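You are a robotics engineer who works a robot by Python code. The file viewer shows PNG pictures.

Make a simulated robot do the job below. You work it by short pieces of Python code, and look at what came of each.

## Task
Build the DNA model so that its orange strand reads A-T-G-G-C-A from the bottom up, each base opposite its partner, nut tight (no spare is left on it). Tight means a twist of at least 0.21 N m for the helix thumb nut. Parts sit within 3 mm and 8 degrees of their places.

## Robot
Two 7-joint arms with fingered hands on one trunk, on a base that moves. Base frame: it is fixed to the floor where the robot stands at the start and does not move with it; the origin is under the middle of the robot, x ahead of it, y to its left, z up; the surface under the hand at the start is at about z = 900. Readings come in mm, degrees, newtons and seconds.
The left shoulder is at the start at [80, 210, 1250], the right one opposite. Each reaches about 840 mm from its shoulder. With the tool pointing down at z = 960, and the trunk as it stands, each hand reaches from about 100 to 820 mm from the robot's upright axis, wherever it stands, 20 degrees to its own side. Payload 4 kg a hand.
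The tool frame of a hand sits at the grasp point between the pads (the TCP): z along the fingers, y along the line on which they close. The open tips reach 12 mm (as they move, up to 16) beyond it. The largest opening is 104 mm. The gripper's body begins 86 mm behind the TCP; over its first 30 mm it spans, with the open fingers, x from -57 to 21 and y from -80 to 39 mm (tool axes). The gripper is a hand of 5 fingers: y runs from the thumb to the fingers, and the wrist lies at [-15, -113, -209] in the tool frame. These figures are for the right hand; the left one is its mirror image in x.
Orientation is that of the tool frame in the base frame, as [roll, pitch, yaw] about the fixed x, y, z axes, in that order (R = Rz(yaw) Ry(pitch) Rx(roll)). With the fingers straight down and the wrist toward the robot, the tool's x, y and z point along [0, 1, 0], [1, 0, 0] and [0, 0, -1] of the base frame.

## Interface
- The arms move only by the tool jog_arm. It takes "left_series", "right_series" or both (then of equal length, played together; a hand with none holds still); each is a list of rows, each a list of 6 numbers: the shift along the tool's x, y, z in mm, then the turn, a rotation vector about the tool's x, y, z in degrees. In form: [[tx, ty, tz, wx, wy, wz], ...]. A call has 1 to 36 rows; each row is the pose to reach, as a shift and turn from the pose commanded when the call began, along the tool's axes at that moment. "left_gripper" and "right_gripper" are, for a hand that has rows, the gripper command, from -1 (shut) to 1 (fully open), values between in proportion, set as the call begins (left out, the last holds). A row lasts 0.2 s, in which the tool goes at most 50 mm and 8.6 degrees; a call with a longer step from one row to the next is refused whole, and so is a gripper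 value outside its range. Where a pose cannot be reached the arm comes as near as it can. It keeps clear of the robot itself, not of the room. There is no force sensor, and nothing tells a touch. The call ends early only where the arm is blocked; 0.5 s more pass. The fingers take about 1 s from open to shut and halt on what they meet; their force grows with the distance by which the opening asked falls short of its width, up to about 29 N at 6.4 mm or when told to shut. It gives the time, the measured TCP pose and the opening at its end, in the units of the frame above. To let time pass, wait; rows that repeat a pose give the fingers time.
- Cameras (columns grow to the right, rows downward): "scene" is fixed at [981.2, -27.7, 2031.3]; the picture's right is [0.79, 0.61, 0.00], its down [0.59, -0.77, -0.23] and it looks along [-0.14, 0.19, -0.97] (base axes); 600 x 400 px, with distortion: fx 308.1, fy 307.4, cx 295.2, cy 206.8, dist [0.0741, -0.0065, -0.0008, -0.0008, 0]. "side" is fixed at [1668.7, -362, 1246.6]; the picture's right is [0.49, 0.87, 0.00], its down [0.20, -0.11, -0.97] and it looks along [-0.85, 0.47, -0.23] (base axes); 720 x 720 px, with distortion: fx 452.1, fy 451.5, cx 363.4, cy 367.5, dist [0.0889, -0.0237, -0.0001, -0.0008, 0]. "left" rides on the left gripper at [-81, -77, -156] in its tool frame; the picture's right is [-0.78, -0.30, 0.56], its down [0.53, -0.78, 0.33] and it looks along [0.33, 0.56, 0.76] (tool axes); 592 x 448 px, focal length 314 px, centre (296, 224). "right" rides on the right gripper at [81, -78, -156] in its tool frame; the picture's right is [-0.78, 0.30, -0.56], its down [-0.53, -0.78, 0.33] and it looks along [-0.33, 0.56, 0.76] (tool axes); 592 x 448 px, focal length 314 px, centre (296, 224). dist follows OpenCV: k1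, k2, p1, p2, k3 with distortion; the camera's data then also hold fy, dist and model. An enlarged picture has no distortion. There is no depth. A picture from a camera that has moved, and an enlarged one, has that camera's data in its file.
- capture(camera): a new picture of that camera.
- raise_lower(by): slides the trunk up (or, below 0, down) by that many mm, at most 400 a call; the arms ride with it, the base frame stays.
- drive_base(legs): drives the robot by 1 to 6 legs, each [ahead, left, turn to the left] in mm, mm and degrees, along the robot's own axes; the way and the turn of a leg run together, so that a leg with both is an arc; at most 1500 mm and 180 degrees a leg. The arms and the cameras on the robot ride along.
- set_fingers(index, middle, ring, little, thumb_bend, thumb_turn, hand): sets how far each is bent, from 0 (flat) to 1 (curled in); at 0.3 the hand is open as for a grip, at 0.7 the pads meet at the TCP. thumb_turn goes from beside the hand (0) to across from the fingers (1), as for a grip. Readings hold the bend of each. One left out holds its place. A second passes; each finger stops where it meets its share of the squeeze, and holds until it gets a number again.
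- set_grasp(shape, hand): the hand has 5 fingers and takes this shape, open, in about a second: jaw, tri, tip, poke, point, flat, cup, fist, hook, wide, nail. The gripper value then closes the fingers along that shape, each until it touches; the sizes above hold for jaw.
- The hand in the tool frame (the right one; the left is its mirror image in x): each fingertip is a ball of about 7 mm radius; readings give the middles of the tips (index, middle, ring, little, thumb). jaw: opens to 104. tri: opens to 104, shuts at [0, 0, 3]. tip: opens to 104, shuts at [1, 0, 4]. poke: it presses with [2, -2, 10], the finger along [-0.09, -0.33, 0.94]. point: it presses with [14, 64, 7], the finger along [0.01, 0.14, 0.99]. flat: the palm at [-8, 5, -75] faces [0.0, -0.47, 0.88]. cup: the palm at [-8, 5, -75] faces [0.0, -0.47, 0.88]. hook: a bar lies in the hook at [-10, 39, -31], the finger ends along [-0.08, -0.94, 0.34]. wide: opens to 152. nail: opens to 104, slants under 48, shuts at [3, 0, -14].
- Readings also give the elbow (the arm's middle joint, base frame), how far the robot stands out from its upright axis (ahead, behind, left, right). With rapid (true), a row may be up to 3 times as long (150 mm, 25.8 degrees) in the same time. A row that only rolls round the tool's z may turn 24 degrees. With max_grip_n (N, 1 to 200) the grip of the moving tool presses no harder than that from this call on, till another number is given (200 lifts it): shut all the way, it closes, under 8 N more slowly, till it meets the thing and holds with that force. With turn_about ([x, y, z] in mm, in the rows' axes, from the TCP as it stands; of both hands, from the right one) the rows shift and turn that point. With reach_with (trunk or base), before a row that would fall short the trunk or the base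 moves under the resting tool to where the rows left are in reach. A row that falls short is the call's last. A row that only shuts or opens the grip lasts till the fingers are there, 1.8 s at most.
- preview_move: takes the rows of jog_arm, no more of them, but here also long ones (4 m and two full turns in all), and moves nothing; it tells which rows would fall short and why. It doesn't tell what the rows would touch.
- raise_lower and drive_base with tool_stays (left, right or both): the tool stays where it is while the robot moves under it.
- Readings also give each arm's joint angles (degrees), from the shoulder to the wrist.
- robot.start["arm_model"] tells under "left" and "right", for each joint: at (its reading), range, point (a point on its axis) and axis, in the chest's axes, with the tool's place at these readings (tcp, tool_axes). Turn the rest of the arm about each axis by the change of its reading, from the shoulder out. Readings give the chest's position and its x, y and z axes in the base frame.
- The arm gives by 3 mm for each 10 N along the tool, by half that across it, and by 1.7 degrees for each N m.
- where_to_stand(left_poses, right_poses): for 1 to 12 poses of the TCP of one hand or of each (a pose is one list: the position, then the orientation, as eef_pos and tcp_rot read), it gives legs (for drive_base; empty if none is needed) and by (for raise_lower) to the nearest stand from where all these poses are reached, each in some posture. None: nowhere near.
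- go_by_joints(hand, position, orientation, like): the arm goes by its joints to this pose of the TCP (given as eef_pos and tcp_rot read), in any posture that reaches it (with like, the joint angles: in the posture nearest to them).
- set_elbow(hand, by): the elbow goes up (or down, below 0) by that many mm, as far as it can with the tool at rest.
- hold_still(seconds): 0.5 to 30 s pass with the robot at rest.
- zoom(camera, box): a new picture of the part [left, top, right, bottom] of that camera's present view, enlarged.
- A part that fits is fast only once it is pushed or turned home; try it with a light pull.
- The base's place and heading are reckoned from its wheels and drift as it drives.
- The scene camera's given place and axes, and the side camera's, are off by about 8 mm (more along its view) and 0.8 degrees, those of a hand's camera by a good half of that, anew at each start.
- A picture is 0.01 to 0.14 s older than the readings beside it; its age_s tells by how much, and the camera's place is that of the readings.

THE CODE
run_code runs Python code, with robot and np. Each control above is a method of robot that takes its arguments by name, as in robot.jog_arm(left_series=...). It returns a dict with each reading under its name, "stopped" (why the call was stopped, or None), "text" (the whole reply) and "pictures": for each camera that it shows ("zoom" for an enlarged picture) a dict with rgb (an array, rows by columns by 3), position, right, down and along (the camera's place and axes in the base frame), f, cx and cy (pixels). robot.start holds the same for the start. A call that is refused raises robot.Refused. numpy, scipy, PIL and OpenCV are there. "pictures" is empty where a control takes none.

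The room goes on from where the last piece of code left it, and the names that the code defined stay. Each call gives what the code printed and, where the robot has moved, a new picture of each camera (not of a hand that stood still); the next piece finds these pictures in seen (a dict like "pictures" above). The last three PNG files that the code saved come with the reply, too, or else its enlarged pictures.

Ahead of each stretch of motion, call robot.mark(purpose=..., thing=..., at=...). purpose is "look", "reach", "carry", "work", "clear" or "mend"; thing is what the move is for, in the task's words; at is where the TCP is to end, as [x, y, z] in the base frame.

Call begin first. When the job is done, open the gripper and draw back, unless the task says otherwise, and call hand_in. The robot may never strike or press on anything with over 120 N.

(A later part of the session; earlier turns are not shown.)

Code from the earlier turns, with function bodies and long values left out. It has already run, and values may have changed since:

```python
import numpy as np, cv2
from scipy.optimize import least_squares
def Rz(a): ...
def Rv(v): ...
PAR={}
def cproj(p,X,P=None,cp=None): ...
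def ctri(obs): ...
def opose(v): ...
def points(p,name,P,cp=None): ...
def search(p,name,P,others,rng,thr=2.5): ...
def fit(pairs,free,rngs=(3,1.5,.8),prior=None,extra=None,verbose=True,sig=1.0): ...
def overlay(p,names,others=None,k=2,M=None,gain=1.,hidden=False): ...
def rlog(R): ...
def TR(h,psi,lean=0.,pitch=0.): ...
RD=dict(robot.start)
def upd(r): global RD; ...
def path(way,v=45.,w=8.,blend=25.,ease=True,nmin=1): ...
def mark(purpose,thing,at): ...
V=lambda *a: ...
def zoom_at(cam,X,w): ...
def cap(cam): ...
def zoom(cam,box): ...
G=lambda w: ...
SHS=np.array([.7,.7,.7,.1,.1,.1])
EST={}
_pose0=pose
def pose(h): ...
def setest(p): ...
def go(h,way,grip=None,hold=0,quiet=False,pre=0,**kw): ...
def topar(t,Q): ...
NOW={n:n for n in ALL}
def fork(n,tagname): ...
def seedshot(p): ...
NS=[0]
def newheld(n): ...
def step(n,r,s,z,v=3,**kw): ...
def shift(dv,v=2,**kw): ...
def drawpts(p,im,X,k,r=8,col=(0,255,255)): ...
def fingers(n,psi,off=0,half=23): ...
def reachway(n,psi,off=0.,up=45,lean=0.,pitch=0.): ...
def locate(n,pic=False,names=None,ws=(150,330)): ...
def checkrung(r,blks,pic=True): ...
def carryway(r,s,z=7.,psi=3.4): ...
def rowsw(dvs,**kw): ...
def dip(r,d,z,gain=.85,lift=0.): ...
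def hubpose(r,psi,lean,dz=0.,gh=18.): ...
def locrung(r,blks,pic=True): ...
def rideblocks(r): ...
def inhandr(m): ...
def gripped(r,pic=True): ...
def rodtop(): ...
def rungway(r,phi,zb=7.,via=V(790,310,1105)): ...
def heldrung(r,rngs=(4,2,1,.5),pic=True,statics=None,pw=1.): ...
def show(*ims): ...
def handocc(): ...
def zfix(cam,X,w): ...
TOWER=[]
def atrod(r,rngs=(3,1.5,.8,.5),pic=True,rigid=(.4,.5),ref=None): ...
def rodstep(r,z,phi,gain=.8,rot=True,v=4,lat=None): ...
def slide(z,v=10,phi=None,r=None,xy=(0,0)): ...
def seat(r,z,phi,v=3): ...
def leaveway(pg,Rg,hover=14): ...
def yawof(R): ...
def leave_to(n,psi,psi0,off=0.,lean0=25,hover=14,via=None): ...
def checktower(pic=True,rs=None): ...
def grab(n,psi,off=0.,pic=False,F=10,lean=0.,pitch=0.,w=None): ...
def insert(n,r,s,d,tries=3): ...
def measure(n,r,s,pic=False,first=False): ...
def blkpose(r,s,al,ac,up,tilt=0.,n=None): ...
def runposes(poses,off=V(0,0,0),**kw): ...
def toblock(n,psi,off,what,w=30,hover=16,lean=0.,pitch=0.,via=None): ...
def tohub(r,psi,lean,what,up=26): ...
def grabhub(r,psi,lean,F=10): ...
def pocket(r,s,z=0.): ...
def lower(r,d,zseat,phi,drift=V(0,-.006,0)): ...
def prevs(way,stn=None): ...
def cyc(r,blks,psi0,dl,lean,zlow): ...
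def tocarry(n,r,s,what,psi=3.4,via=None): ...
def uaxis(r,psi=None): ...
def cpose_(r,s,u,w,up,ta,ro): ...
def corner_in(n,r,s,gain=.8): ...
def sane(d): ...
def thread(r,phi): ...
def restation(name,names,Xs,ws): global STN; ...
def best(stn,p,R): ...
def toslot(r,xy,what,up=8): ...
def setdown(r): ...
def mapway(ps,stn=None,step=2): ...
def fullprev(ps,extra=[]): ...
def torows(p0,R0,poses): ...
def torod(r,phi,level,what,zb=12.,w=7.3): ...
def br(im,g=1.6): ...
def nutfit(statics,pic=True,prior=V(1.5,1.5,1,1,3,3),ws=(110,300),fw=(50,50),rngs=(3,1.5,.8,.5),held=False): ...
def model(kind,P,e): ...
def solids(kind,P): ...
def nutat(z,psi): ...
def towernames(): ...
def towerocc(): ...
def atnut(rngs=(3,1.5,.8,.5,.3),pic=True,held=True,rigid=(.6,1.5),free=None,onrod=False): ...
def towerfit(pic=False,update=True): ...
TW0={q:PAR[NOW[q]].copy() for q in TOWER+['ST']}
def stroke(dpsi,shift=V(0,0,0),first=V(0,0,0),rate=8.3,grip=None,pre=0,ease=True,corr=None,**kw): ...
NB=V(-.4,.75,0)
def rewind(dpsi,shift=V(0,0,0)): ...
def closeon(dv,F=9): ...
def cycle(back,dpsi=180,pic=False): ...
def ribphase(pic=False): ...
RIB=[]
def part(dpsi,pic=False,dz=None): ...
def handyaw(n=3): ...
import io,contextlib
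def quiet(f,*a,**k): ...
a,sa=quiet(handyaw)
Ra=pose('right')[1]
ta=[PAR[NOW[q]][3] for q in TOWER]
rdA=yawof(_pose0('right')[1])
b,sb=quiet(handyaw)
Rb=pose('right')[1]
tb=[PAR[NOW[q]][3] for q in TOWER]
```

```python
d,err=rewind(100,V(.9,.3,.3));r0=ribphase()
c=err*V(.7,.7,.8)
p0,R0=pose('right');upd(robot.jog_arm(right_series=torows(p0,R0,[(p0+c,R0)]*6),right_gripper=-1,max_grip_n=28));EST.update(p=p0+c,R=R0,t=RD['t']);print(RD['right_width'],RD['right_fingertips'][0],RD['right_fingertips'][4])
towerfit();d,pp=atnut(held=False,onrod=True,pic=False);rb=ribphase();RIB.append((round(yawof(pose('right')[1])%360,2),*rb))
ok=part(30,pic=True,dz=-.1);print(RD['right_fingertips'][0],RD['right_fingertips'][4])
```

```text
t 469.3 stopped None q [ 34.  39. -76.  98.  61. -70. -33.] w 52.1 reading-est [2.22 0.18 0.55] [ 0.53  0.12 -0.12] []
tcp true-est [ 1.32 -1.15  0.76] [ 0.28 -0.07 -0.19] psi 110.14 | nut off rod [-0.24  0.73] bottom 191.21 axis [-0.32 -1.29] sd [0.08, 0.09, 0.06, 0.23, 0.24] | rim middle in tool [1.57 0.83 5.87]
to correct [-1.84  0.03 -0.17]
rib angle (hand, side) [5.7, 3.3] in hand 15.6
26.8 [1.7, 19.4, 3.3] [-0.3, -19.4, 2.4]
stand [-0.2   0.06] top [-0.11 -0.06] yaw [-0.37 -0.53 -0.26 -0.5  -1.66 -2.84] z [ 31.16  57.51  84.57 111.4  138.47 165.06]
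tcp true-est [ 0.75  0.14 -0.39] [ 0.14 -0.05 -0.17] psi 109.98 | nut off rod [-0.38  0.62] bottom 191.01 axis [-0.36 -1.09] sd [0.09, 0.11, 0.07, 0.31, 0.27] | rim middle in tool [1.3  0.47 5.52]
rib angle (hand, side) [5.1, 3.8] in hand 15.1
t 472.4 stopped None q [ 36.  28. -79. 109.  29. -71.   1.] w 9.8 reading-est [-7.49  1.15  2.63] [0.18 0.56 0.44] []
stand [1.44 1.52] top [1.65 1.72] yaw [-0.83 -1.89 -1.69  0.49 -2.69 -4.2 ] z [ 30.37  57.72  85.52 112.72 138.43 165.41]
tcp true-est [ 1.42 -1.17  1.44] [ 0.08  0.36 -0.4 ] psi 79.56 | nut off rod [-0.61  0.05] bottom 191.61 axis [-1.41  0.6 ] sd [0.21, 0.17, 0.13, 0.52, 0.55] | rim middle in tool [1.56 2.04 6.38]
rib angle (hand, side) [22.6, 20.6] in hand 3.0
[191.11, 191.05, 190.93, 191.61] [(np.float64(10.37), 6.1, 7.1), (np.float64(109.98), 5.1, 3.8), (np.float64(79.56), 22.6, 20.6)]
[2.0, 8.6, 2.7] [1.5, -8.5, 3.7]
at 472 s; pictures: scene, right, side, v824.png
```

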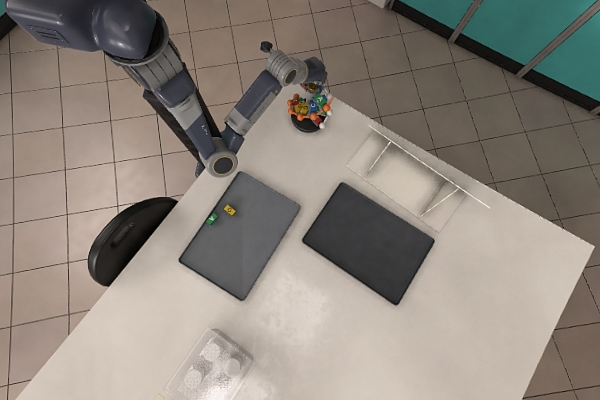

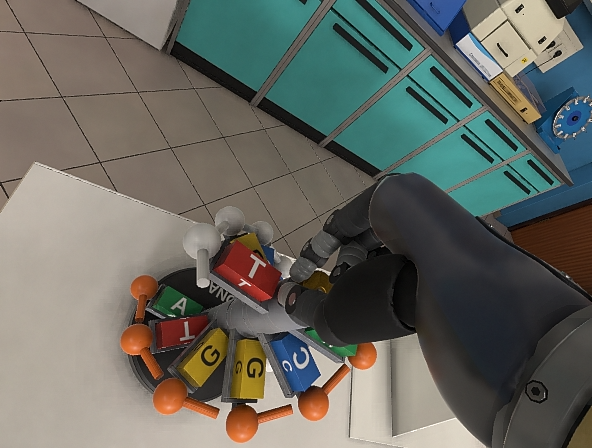

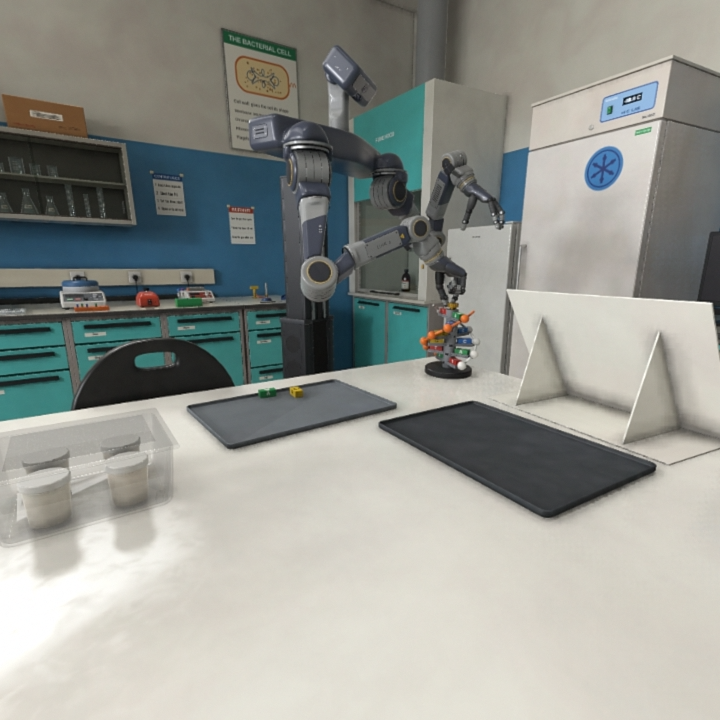

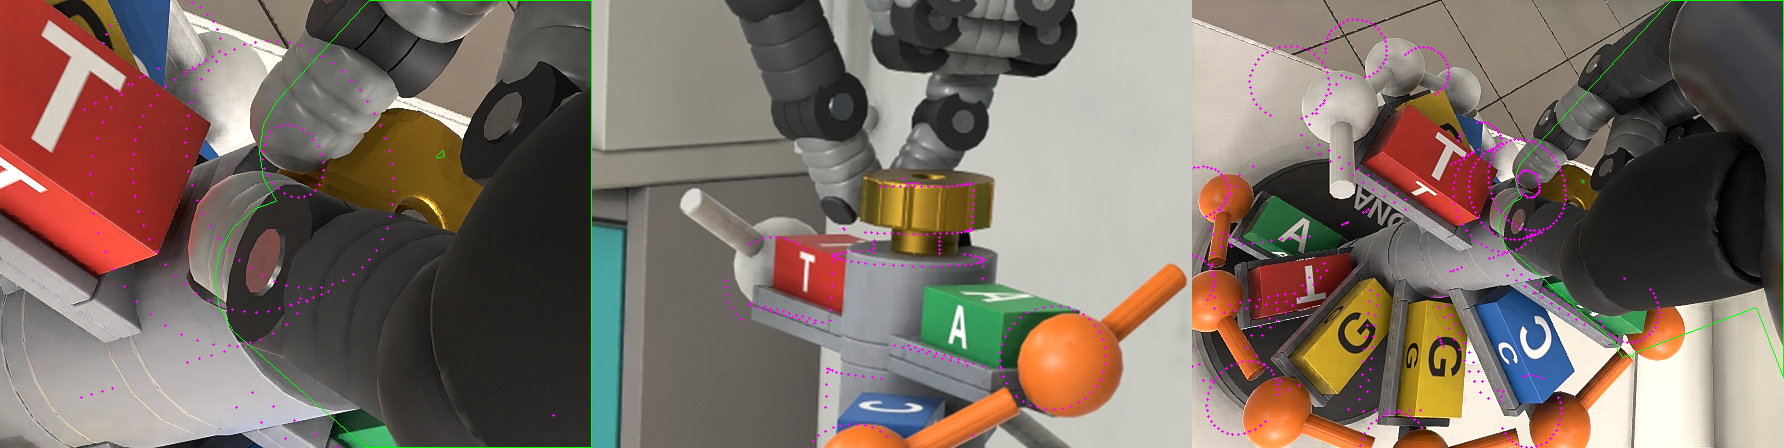

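```python
print({k:RD[k] for k in ('t','right_eef_pos','right_width','right_bend','right_fingertips','right_joint angles')})
cap('side');cap('scene');cap('right');SB=TW0['ST'][:3]
z1=zoom_at('side',SB+[0,0,105],110);z2=zoom_at('scene',SB+[0,0,100],70);z3=zoom_at('side',SB+[0,0,10],60);z4=zoom('right',[180,170,420,352])
show(z1['rgb'],z3['rgb']);show(br(z2['rgb'],1.3),br(z4['rgb'],1.3))
print([k for k in PAR if k.startswith('ST@')][-4:],[k for k in PAR if k.startswith('N@')][-4:],NOW['ST'],NOW['N'])
```

```text
{'t': 472.4, 'right_eef_pos': [626.6, 506.0, 1110.4], 'right_width': 9.8, 'right_bend': [0.7, 0.94, 0.96, 0.96, 0.69, 1.0], 'right_fingertips': [[2.0, 8.6, 2.7], [-8.9, -4.0, -48.1], [-24.8, -6.6, -55.9], [-35.8, -9.2, -61.7], [1.5, -8.5, 3.7]], 'right_joint angles': [35.7, 27.8, -79.3, 108.8, 28.6, -70.9, 1.4]}
['ST@w763', 'ST@w779', 'ST@w796', 'ST@w810'] ['N@n794', 'N@n795', 'N@n809', 'N@n823'] ST@w810 N@n823
at 472 s; pictures: v825.png, v826.png
```

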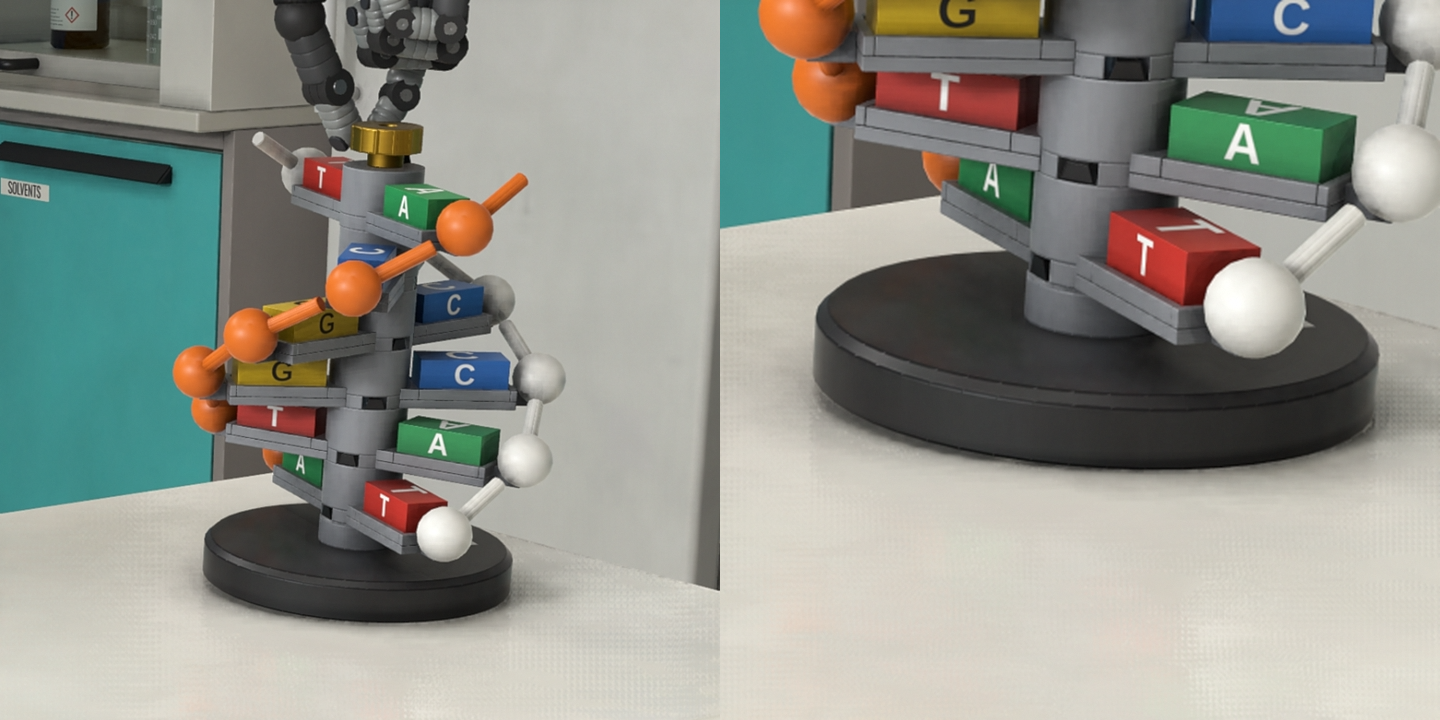

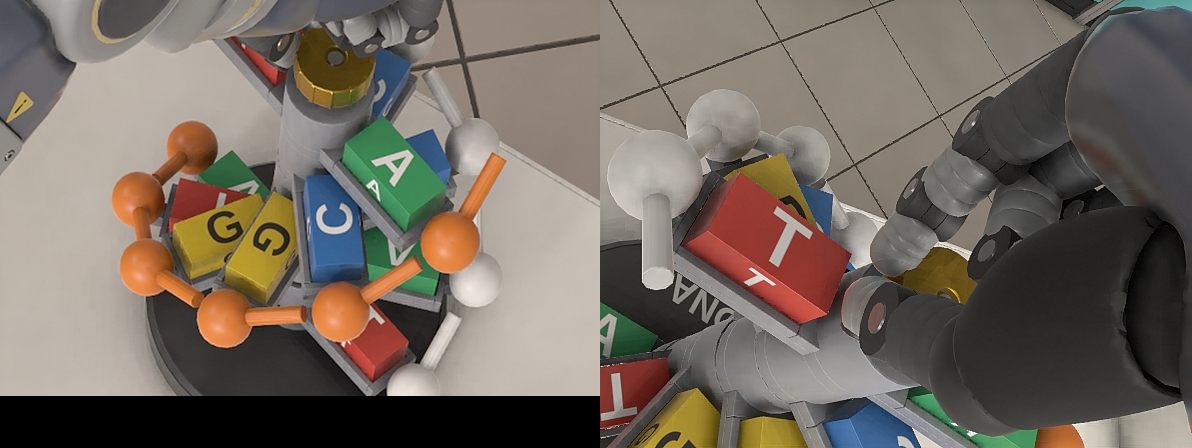

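```python
REF={q:PAR[q+'@w796'].copy() for q in TOWER+['ST']};REF['N']=PAR['N@n809'].copy()
print(REF['ST'],REF['R1'])
def setrigid(x):
    """x: shift of the stand's middle, rotation vector in degrees"""
    NS[0]+=1;Q=Rv(x[3:]);c=REF['ST'][:3]
    for q,par in REF.items():
        t,R=opose(par);m=fork(q,'x%d'%NS[0]);PAR[m]=topar(c+x[:3]+Q@(t-c),Q@R)
    for q in TOWER: rideblocks(q)
def rigidfit(x0,pics,rngs=(5,3,1.5,.8,.5)):
    x=np.array(x0,float);c=REF['ST'][:3]
    def put(x):
        Q=Rv(x[3:])
        for q,par in REF.items():
            t,R=opose(par);PAR[NOW[q]]=topar(c+x[:3]+Q@(t-c),Q@R)
    setrigid(x)
    for rng in rngs:
        put(x)
        for q in TOWER: rideblocks(q)
        oc=towerocc()+[NOW['N']];M=[m for p in pics for q in REF for m in [search(p,NOW[q],PAR,oc,rng)] if m]
        def res(x):
            put(x);return np.concatenate([((cproj(m['p'],points(m['p'],m['name'],PAR)[0][m['idx']])-m['q'])*m['n']).sum(1)*m['mm']*np.sqrt(m['w']) for m in M])
        s=least_squares(res,x,loss='cauchy',f_scale=rng*.35,diff_step=None,x_scale=[1,1,1,.3,.3,.6],max_nfev=12);x=s.x
    put(x);print('shift',x[:3],'rot',x[3:],'med',np.median(np.abs(s.fun)).round(3),'nut moved',PAR[NOW['N']][:3]-REF['N'][:3]);return x
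def fixpics():
    cap('side');cap('scene');SB=REF['ST'][:3];return [zfix('side',SB+[0,0,55],80),zfix('side',SB+[0,0,150],80),zfix('scene',SB+[0,0,100],70)]
fp=fixpics()
nt=ctri([(z1,390,124),(z2,335,57)]) if False else None
u=Rz(-10)@V(1,0,0);ax=np.cross(V(0,0,1),u);a=3.3
x0=np.array([0,0,69.5*np.sin(np.radians(a)),*(ax*a)])
XR=rigidfit(x0,fp);show(*[overlay(p,[NOW[q] for q in REF],others=towerocc(),k=1,gain=1.2) for p in fp])
```

```text
[636.72 502.5  900.27 132.8    0.     0.  ] [ 636.5   502.18 1065.33  -12.67   -0.65    0.05]
shift [0.21 0.66 2.95] rot [ 0.01  2.56 -0.64] med 0.207 nut moved [8.77 0.59 2.78]
at 472 s; pictures: v900.png
```

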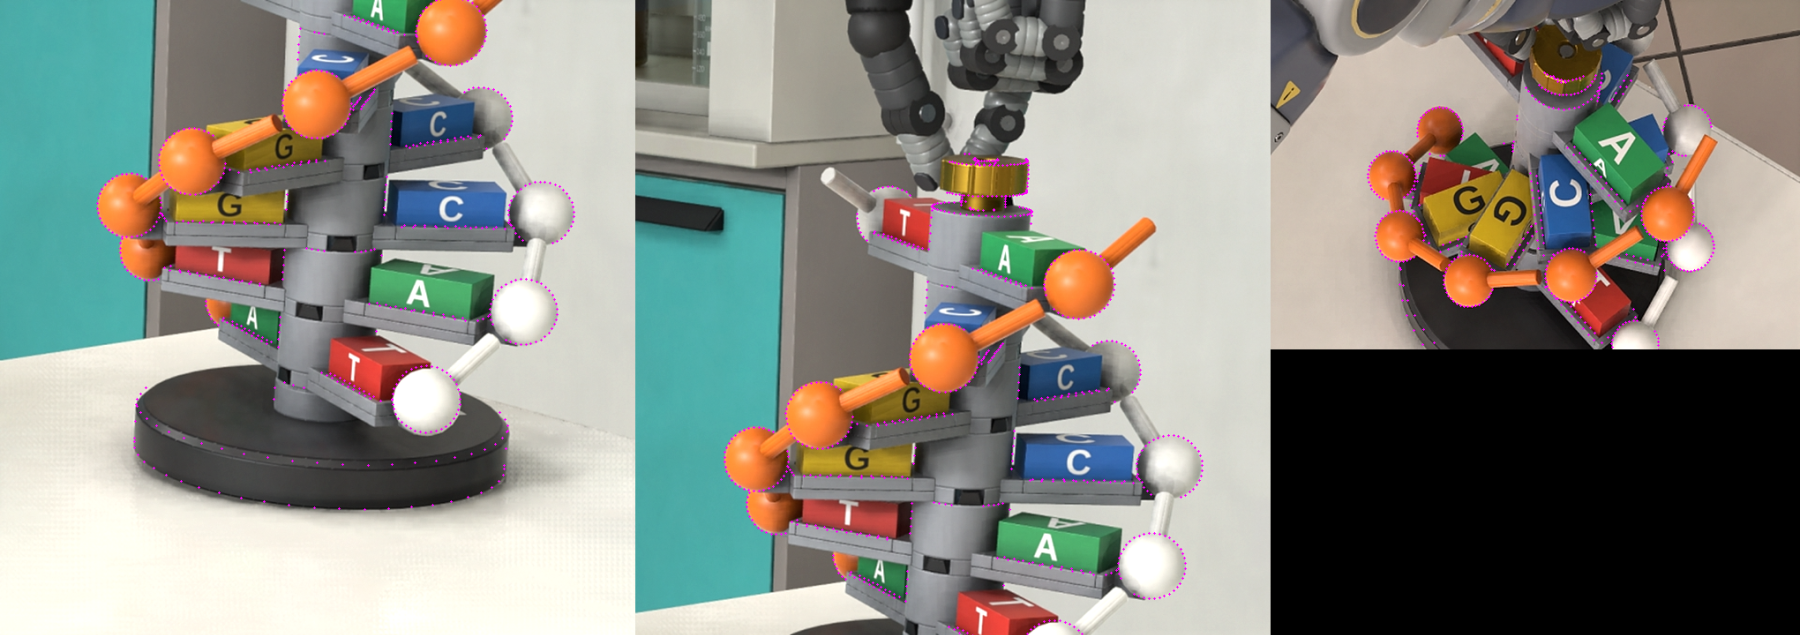

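```python
EST['t']=None;p0,R0=pose('right');mark('mend','DNA model leaning on the fingers',p0+V(-12,1,-2))
n=11;dv=V(-15,1.2,-.8);rowsw([dv*(i+1)/n for i in range(n)]);EST['t']=None
print(RD['t'],RD['right_eef_pos'],RD['right_width'],RD['right_fingertips'][0],RD['right_fingertips'][4],pose('right')[0]-p0)
fp=fixpics();XR=rigidfit(XR*.3,fp);show(*[overlay(p,[NOW[q] for q in REF],others=towerocc(),k=1,gain=1.2) for p in fp])
```

```text
cmd [-15.    1.2  -0.8] [35.8, 25.7, -81.0, 110.0, 25.1, -71.4, 2.8]
475.1 [617.7, 507.1, 1106.9] 5.9 [1.2, 8.8, 3.5] [6.8, 4.2, -0.5] [-8.9   1.13 -3.5 ]
shift [ 0.3   1.15 -0.04] rot [-0.07  0.05 -1.07] med 0.192 nut moved [ 0.49  1.38 -0.04]
at 475 s; pictures: scene, right, side, v974.png
```

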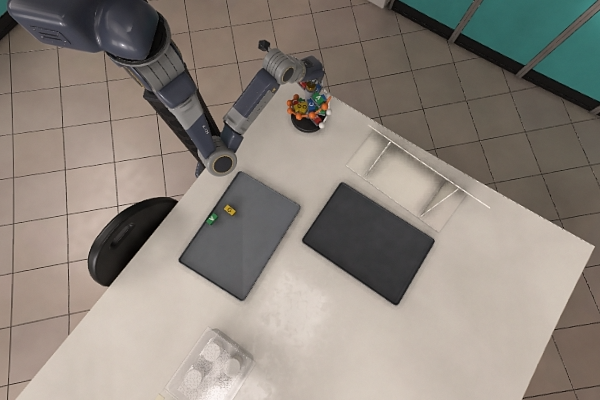

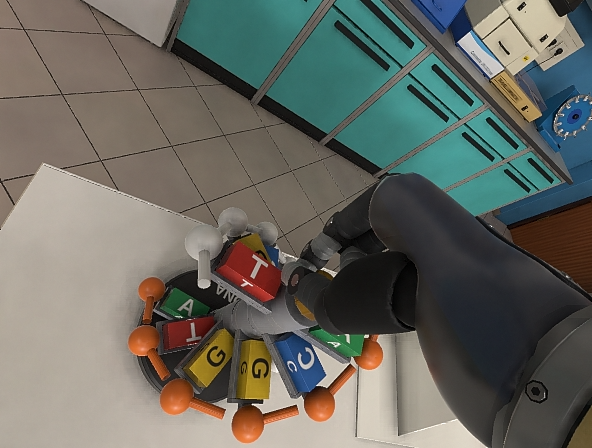

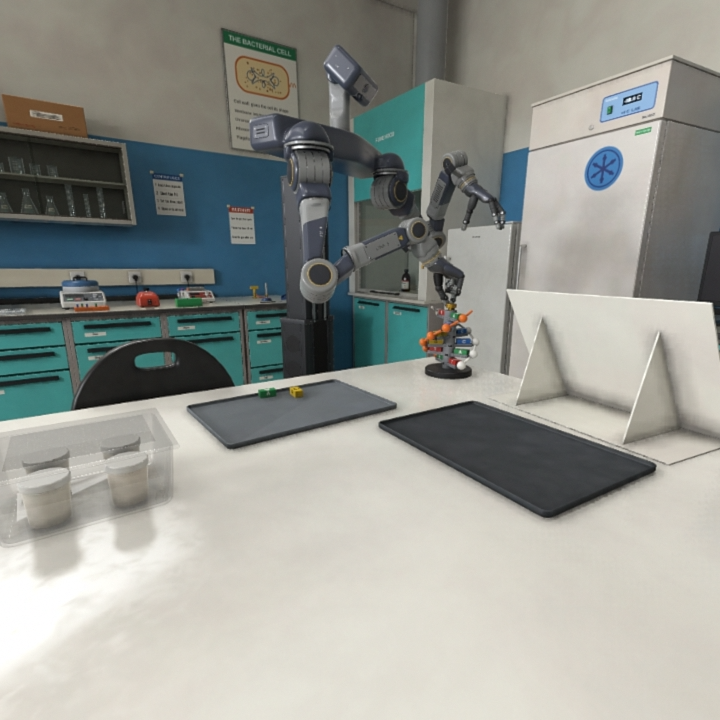

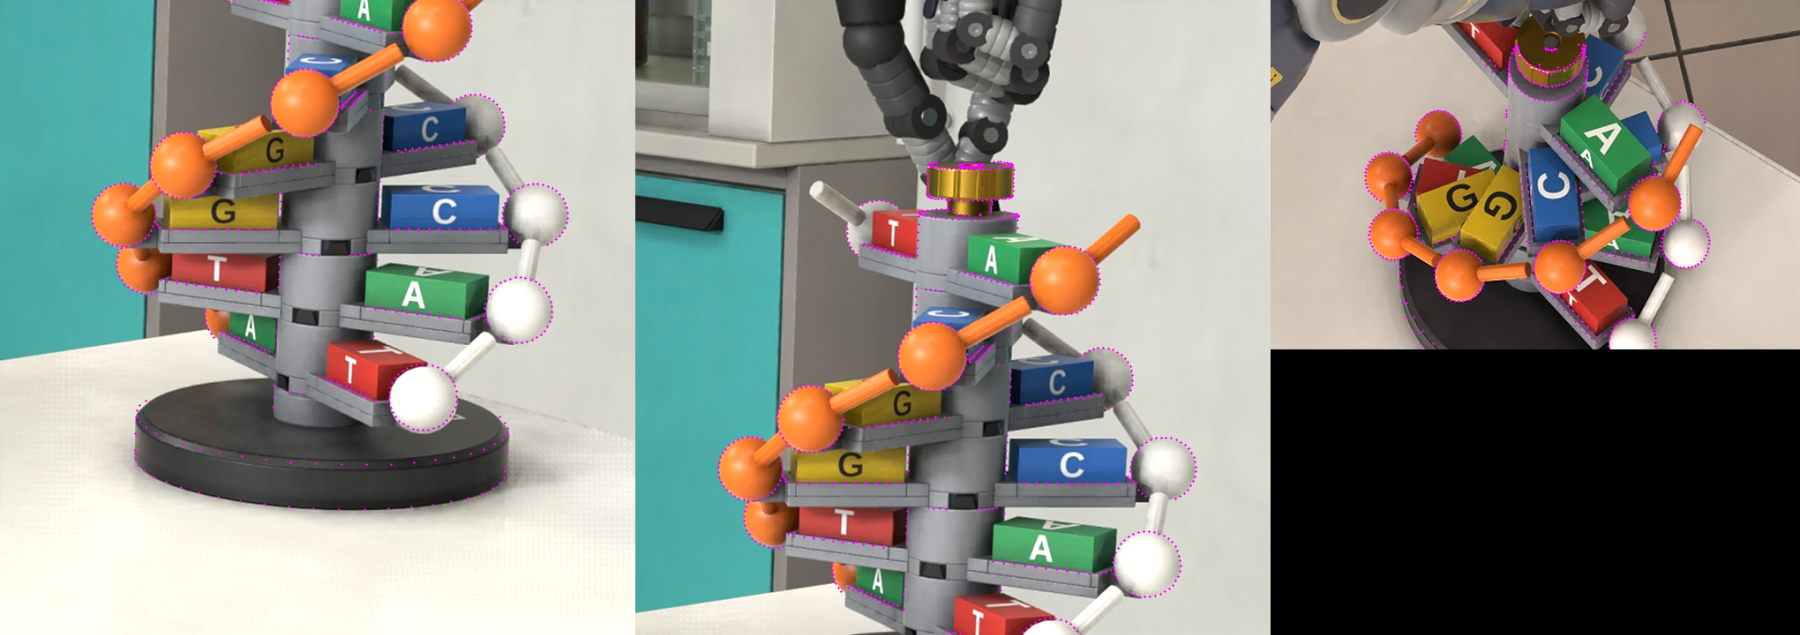

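```python
for q in REF: PAR[NOW[q]][4:]=REF[q][4:]
PAR[NOW['ST']][2]=REF['ST'][2]
towerfit();SB=PAR[NOW['ST']][:3];PAR[NOW['N']][:2]=SB[:2]+NB[:2]
def locatehand():
    cap('right');SB=PAR[NOW['ST']][:3];ps=[zoom_at('right',SB+[0,0,170],300),zoom_at('right',SB+[0,0,110],230)];seedshot(ps[0]);k=ps[0]['shot'];sd0=PAR[k].copy();e0,R0=pose('right')
    fit([(p,towernames(),towerocc()+[NOW['N']]) for p in ps],{k:list(range(6))},rngs=(4,2,1,.5),prior={k:(sd0,SHS*V(3,3,3,1.5,1.5,1.5))},verbose=False);setest(ps[0]);p,R=pose('right')
    print('tcp true-est',p-e0,'psi %.2f'%yawof(R),'nut axis in tool',R.T@(SB+NB+[0,0,203.5]-p));return ps
ps_=locatehand();p0,R0=pose('right')
R1_=TR('right',112);pc=SB+NB+[0,0,191+16.8]-R1_@V(0,.8,0)
way=[(p0+R0@V(3,0,-14),R0,9),(p0+R0@V(0,0,-30),R0,12),(pc+[0,0,36],R1_,14)];print(fullprev(path([(p0,R0)]+way)))
mark('mend','helix thumb nut (change of grip)',pc);go('right',way,grip=G(50),pre=2)
upd(robot.set_grasp(shape='tri',hand='right'));print(RD['right_width'],RD['right_bend'],RD['right_fingertips'])
```

```text
stand [0.15 1.26] top [0.27 1.27] yaw [-1.44 -1.56 -1.39 -1.59 -2.37 -3.91] z [ 31.21  57.48  84.61 111.44 138.41 165.04]
tcp true-est [-1.89 -0.42 -1.47] psi 79.93 nut axis in tool [-17.54   2.98   1.95]
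every row is in reach
right t 478.5 tcp [ 636.97  503.71 1144.07] psi 112.0 w 50.4 q [ 27  46 -70  99  64 -77 -28] elb [ 673  125 1240] chest [294.4, 294.3, 1453.7]
   rows 11 reading-target [1.67 1.34 3.13] [-0.   -0.    0.29]
93.9 [0.32, 0.33, 0.95, 0.96, 0.34, 0.98] [[8.3, 57.1, 3.2], [-9.1, 55.4, 4.0], [-25.5, -6.9, -55.7], [-36.7, -8.4, -62.1], [0.2, -58.5, 1.2]]
at 480 s; pictures: scene, right, side, 1872_zoom.png, 1874_zoom.png, 1875_zoom.png
```

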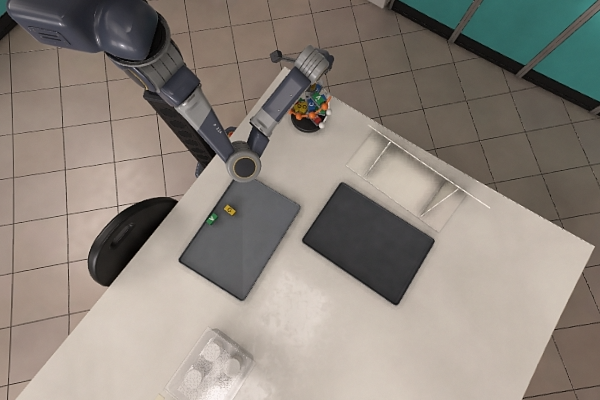

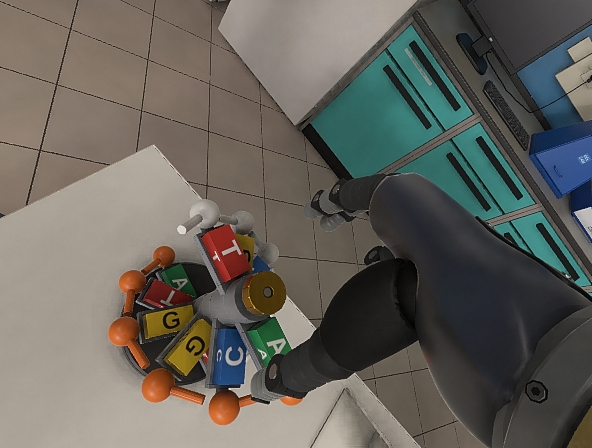

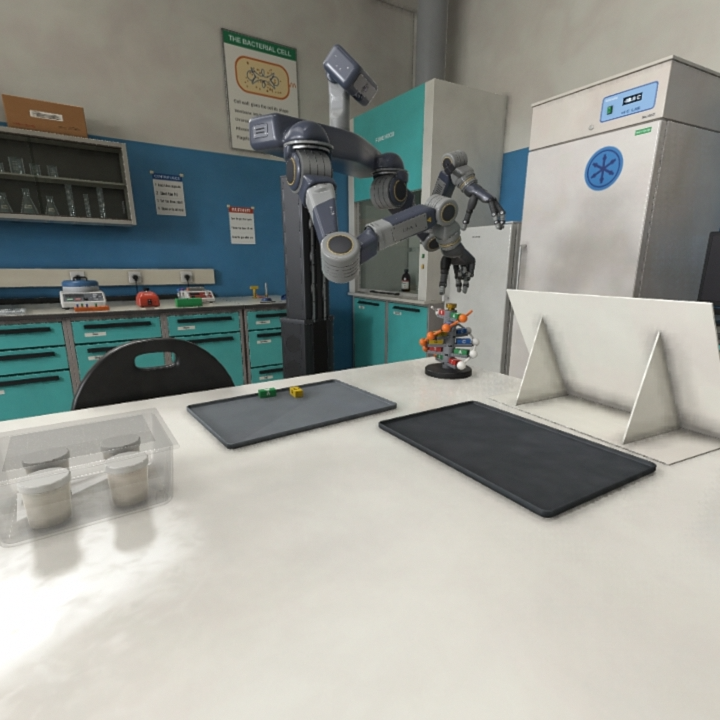

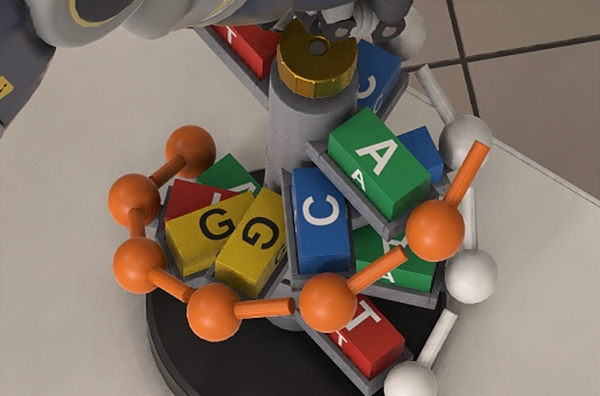

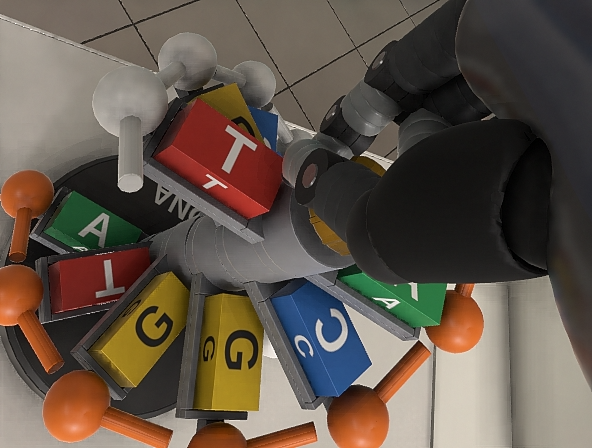

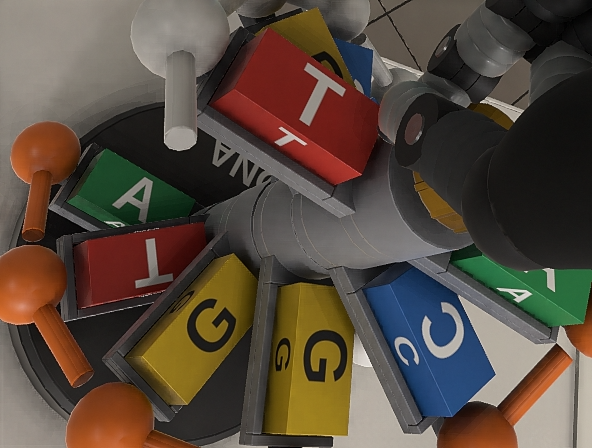

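```python
towerfit();d,pp=atnut(held=False,onrod=True,pic=False);rb=ribphase(True)
CT=V(-.3,1.8,0);p0,R0=pose('right');SB=PAR[NOW['ST']][:3];pc=SB+NB+[0,0,191+16.6]-R1_@CT
mark('reach','helix thumb nut',pc);go('right',[(pc+[0,0,14],R1_,12),(pc,R1_,7)],grip=G(50),pre=1)
d,pp=atnut(held=False,onrod=True,pic=True);print(RD['right_fingertips'],pc-pose('right')[0])
```

```text
stand [0.16 1.27] top [0.29 1.18] yaw [-1.41 -1.58 -1.48 -1.55 -2.41 -3.86] z [ 31.03  57.5   84.53 111.42 138.42 165.09]
tcp true-est [-0.2  -1.95 -0.61] [-0.16 -0.01 -0.12] psi 111.97 | nut off rod [-0.32  0.43] bottom 191.12 axis [-0.23 -0.35] sd [0.08, 0.08, 0.05, 0.24, 0.23] | rim middle in tool [ 1.42  1.57 43.91]
rib angle (hand, side) [1.8, 2.1] in hand 9.8
right t 491.6 tcp [ 637.07  502.67 1107.87] psi 112.0 w 50.0 q [ 30  42 -75  96  61 -73 -32] elb [ 655  118 1222] chest [293.2, 293.7, 1453.1]
   rows 7 reading-target [ 1.86 -0.03 -0.47] [ 0.28 -0.43  0.19]
tcp true-est [ 0.37 -1.17 -1.77] [ 0.03 -0.25  0.09] psi 112.09 | nut off rod [-0.23  0.6 ] bottom 191.14 axis [-0.57 -1.05] sd [0.08, 0.09, 0.06, 0.23, 0.22] | rim middle in tool [-0.3   2.68  3.59]
[[8.5, 31.3, 3.6], [-9.2, 31.8, 2.4], [-25.5, -6.9, -55.7], [-36.7, -8.4, -62.1], [-0.2, -32.7, 3.6]] [-0.37  1.17  1.77]
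at 492 s; pictures: scene, right, side, v1002.png, v1004.png
```

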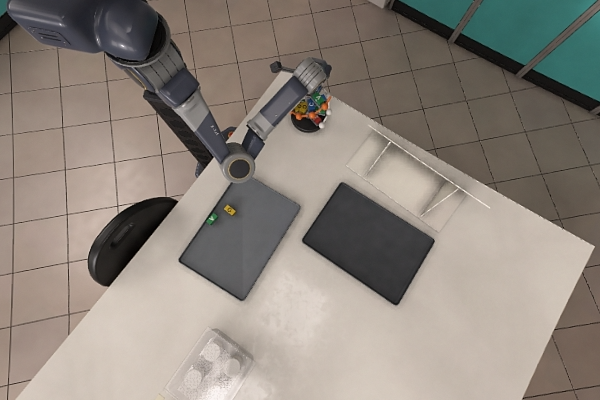

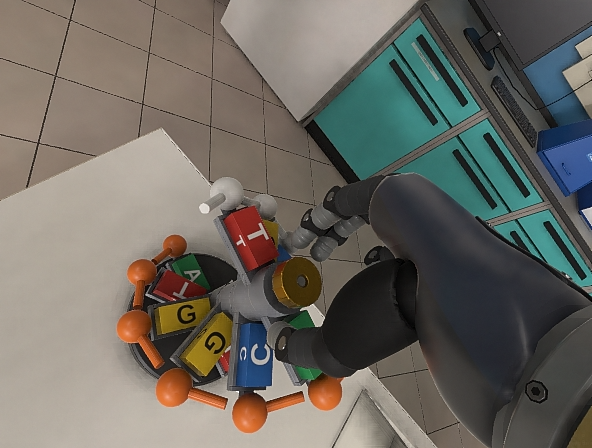

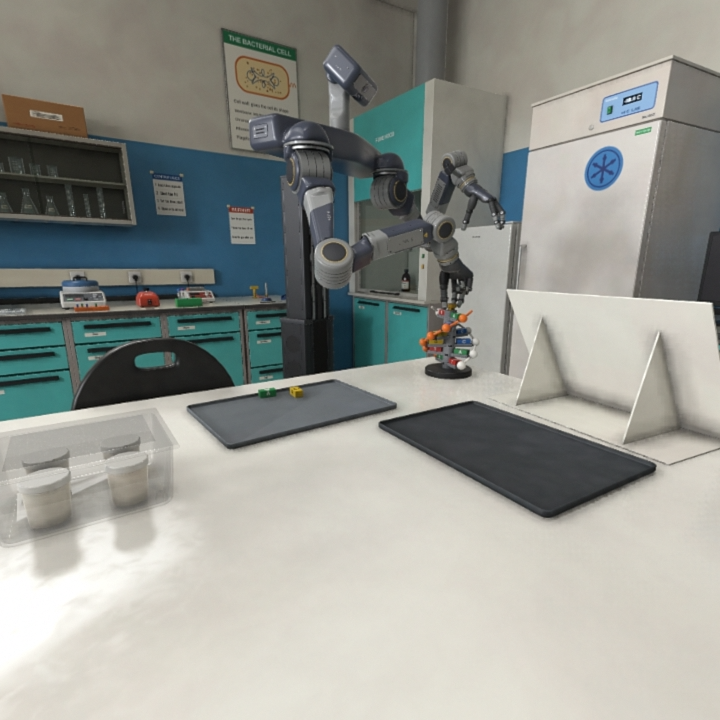

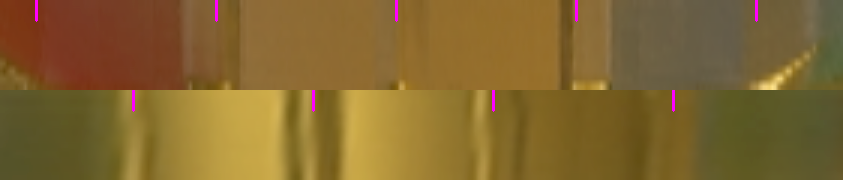

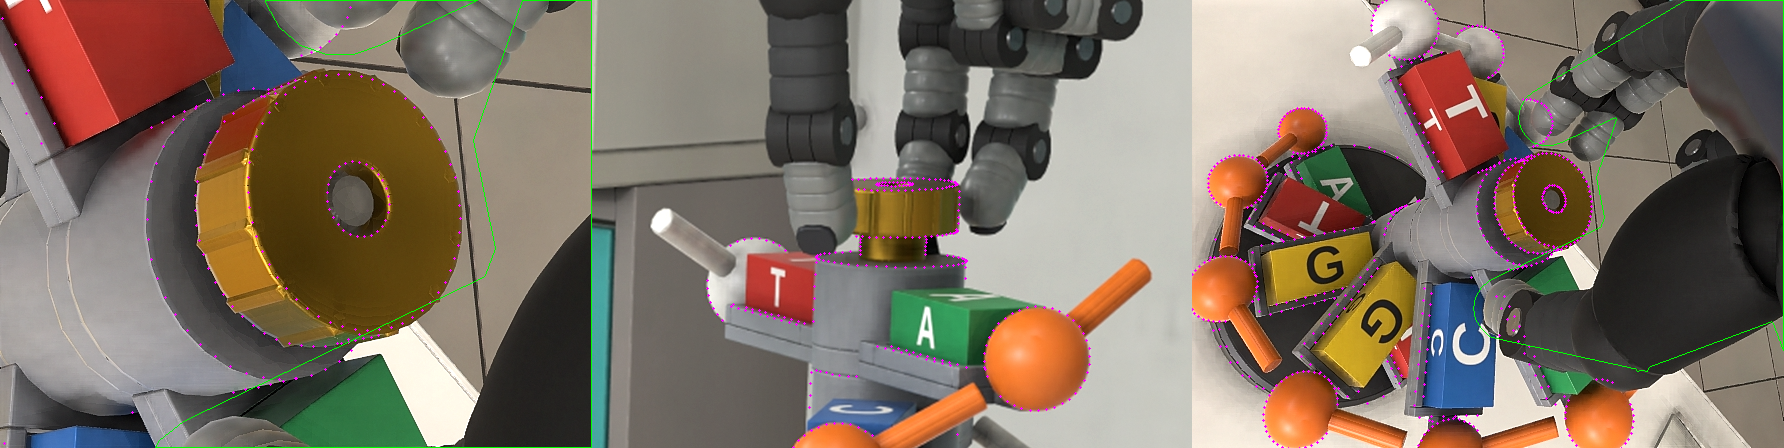

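```python
c=(pc-pose('right')[0])*V(.7,.7,.8)
p0,R0=pose('right');upd(robot.jog_arm(right_series=torows(p0,R0,[(p0+c,R0)]*7),right_gripper=-1,max_grip_n=18));EST.update(p=p0+c,R=R0,t=RD['t']);print(RD['t'],RD['right_width'],RD['right_bend'],RD['right_fingertips'])
towerfit();d,pp=atnut(held=False,onrod=True,pic=True);rb=ribphase();RIB.append((round(yawof(pose('right')[1])%360,2),*rb));print(_pose0('right')[0]-pose('right')[0])
```

```text
493.5 24.3 [0.6, 0.62, 0.97, 0.99, 0.6, 1.0] [[9.0, 19.3, 4.4], [-9.0, 18.1, 3.2], [-24.6, -6.7, -58.2], [-35.8, -8.3, -65.3], [-0.4, -18.8, 3.0]]
stand [0.16 1.27] top [0.29 1.16] yaw [-1.42 -1.56 -1.37 -1.52 -2.42 -3.86] z [ 31.07  57.48  84.57 111.52 138.41 165.04]
tcp true-est [0.06 0.04 0.76] [ 0.13 -0.06 -0.  ] psi 112.08 | nut off rod [-0.14  0.45] bottom 190.89 axis [-0.59 -0.34] sd [0.12, 0.12, 0.07, 0.32, 0.33] | rim middle in tool [-0.22  1.75  6.02]
rib angle (hand, side) [0.6, 1.1] in hand 8.5
[1.6  1.47 0.12]
at 493 s; pictures: scene, right, side, v1019.png
```

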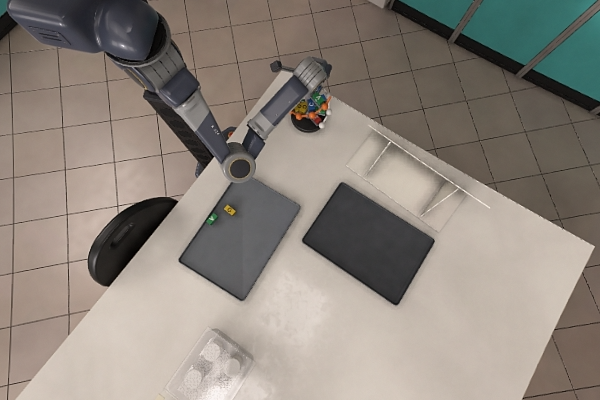

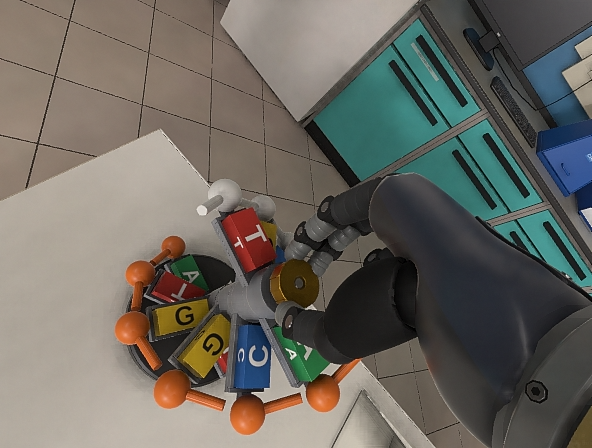

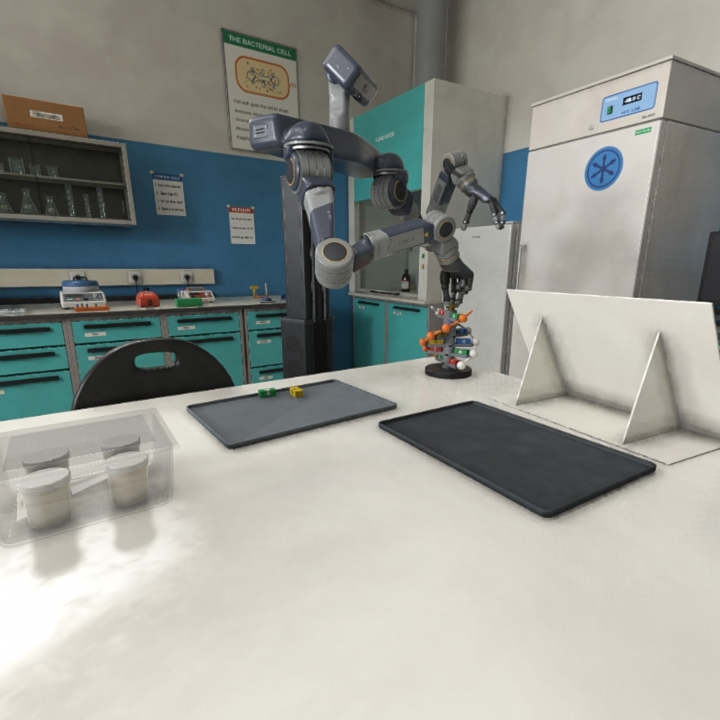

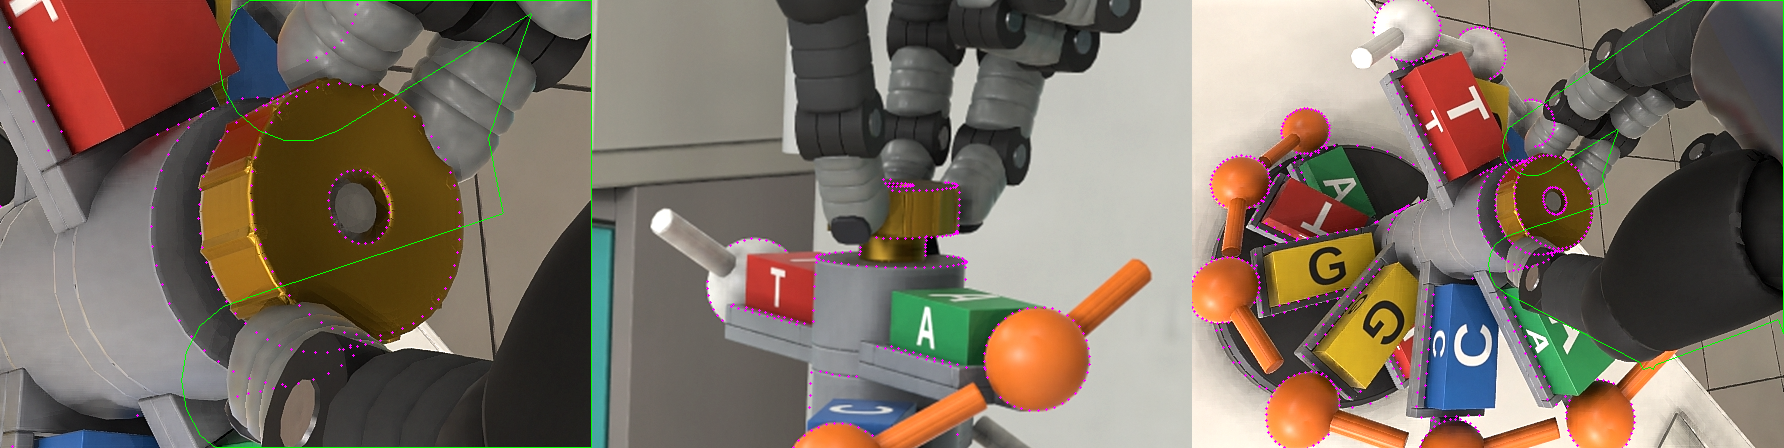

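```python
print(pose('right'))
print(CT)
```

```text
(array([ 637.24,  502.37, 1108.28]), array([[-0.93, -0.38,  0.01],
       [-0.38,  0.93,  0.  ],
       [-0.01,  0.  , -1.  ]]))
[-0.3  1.8  0. ]
at 493 s; pictures: none, as the robot has not moved
```

```python
mark('work','helix thumb nut',pose('right')[0])
part(12,pic=True,dz=0)
print({k:v for k,v in RD.items() if k.startswith('right') and ('tip' in k or 'finger' in k or 'bend' in k)})
```

```text
t 494.6 stopped None q [ 32.  38. -76. 101.  50. -72. -19.] w 22.7 reading-est [-0.22  1.43  0.52] [ 0.27 -0.    0.6 ] []
stand [0.14 1.25] top [0.3 1.2] yaw [-1.36 -1.56 -1.51 -1.58 -2.43 -4.08] z [ 30.67  57.49  84.58 111.41 138.42 165.07]
tcp true-est [-0.63  0.27 -0.06] [ 0.1  -0.03  0.27] psi 100.35 | nut off rod [-0.26  0.54] bottom 190.95 axis [-0.47 -0.5 ] sd [0.1, 0.11, 0.06, 0.32, 0.27] | rim middle in tool [-0.69  1.41  5.91]
rib angle (hand, side) [29.4, 1.7] in hand 19.1
[191.05, 190.93, 191.61, 190.95] [(np.float64(79.56), 22.6, 20.6), (np.float64(112.08), 0.6, 1.1), (np.float64(100.35), 29.4, 1.7)]
{'right_bend': [0.62, 0.61, 1.0, 1.0, 0.62, 1.0], 'right_fingertips': [[8.8, 18.1, 4.2], [-9.2, 18.9, 4.8], [-24.6, -4.4, -64.9], [-36.7, -5.8, -70.5], [-3.2, -19.4, 1.9]]}
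at 495 s; pictures: scene, right, side, v1034.png
```

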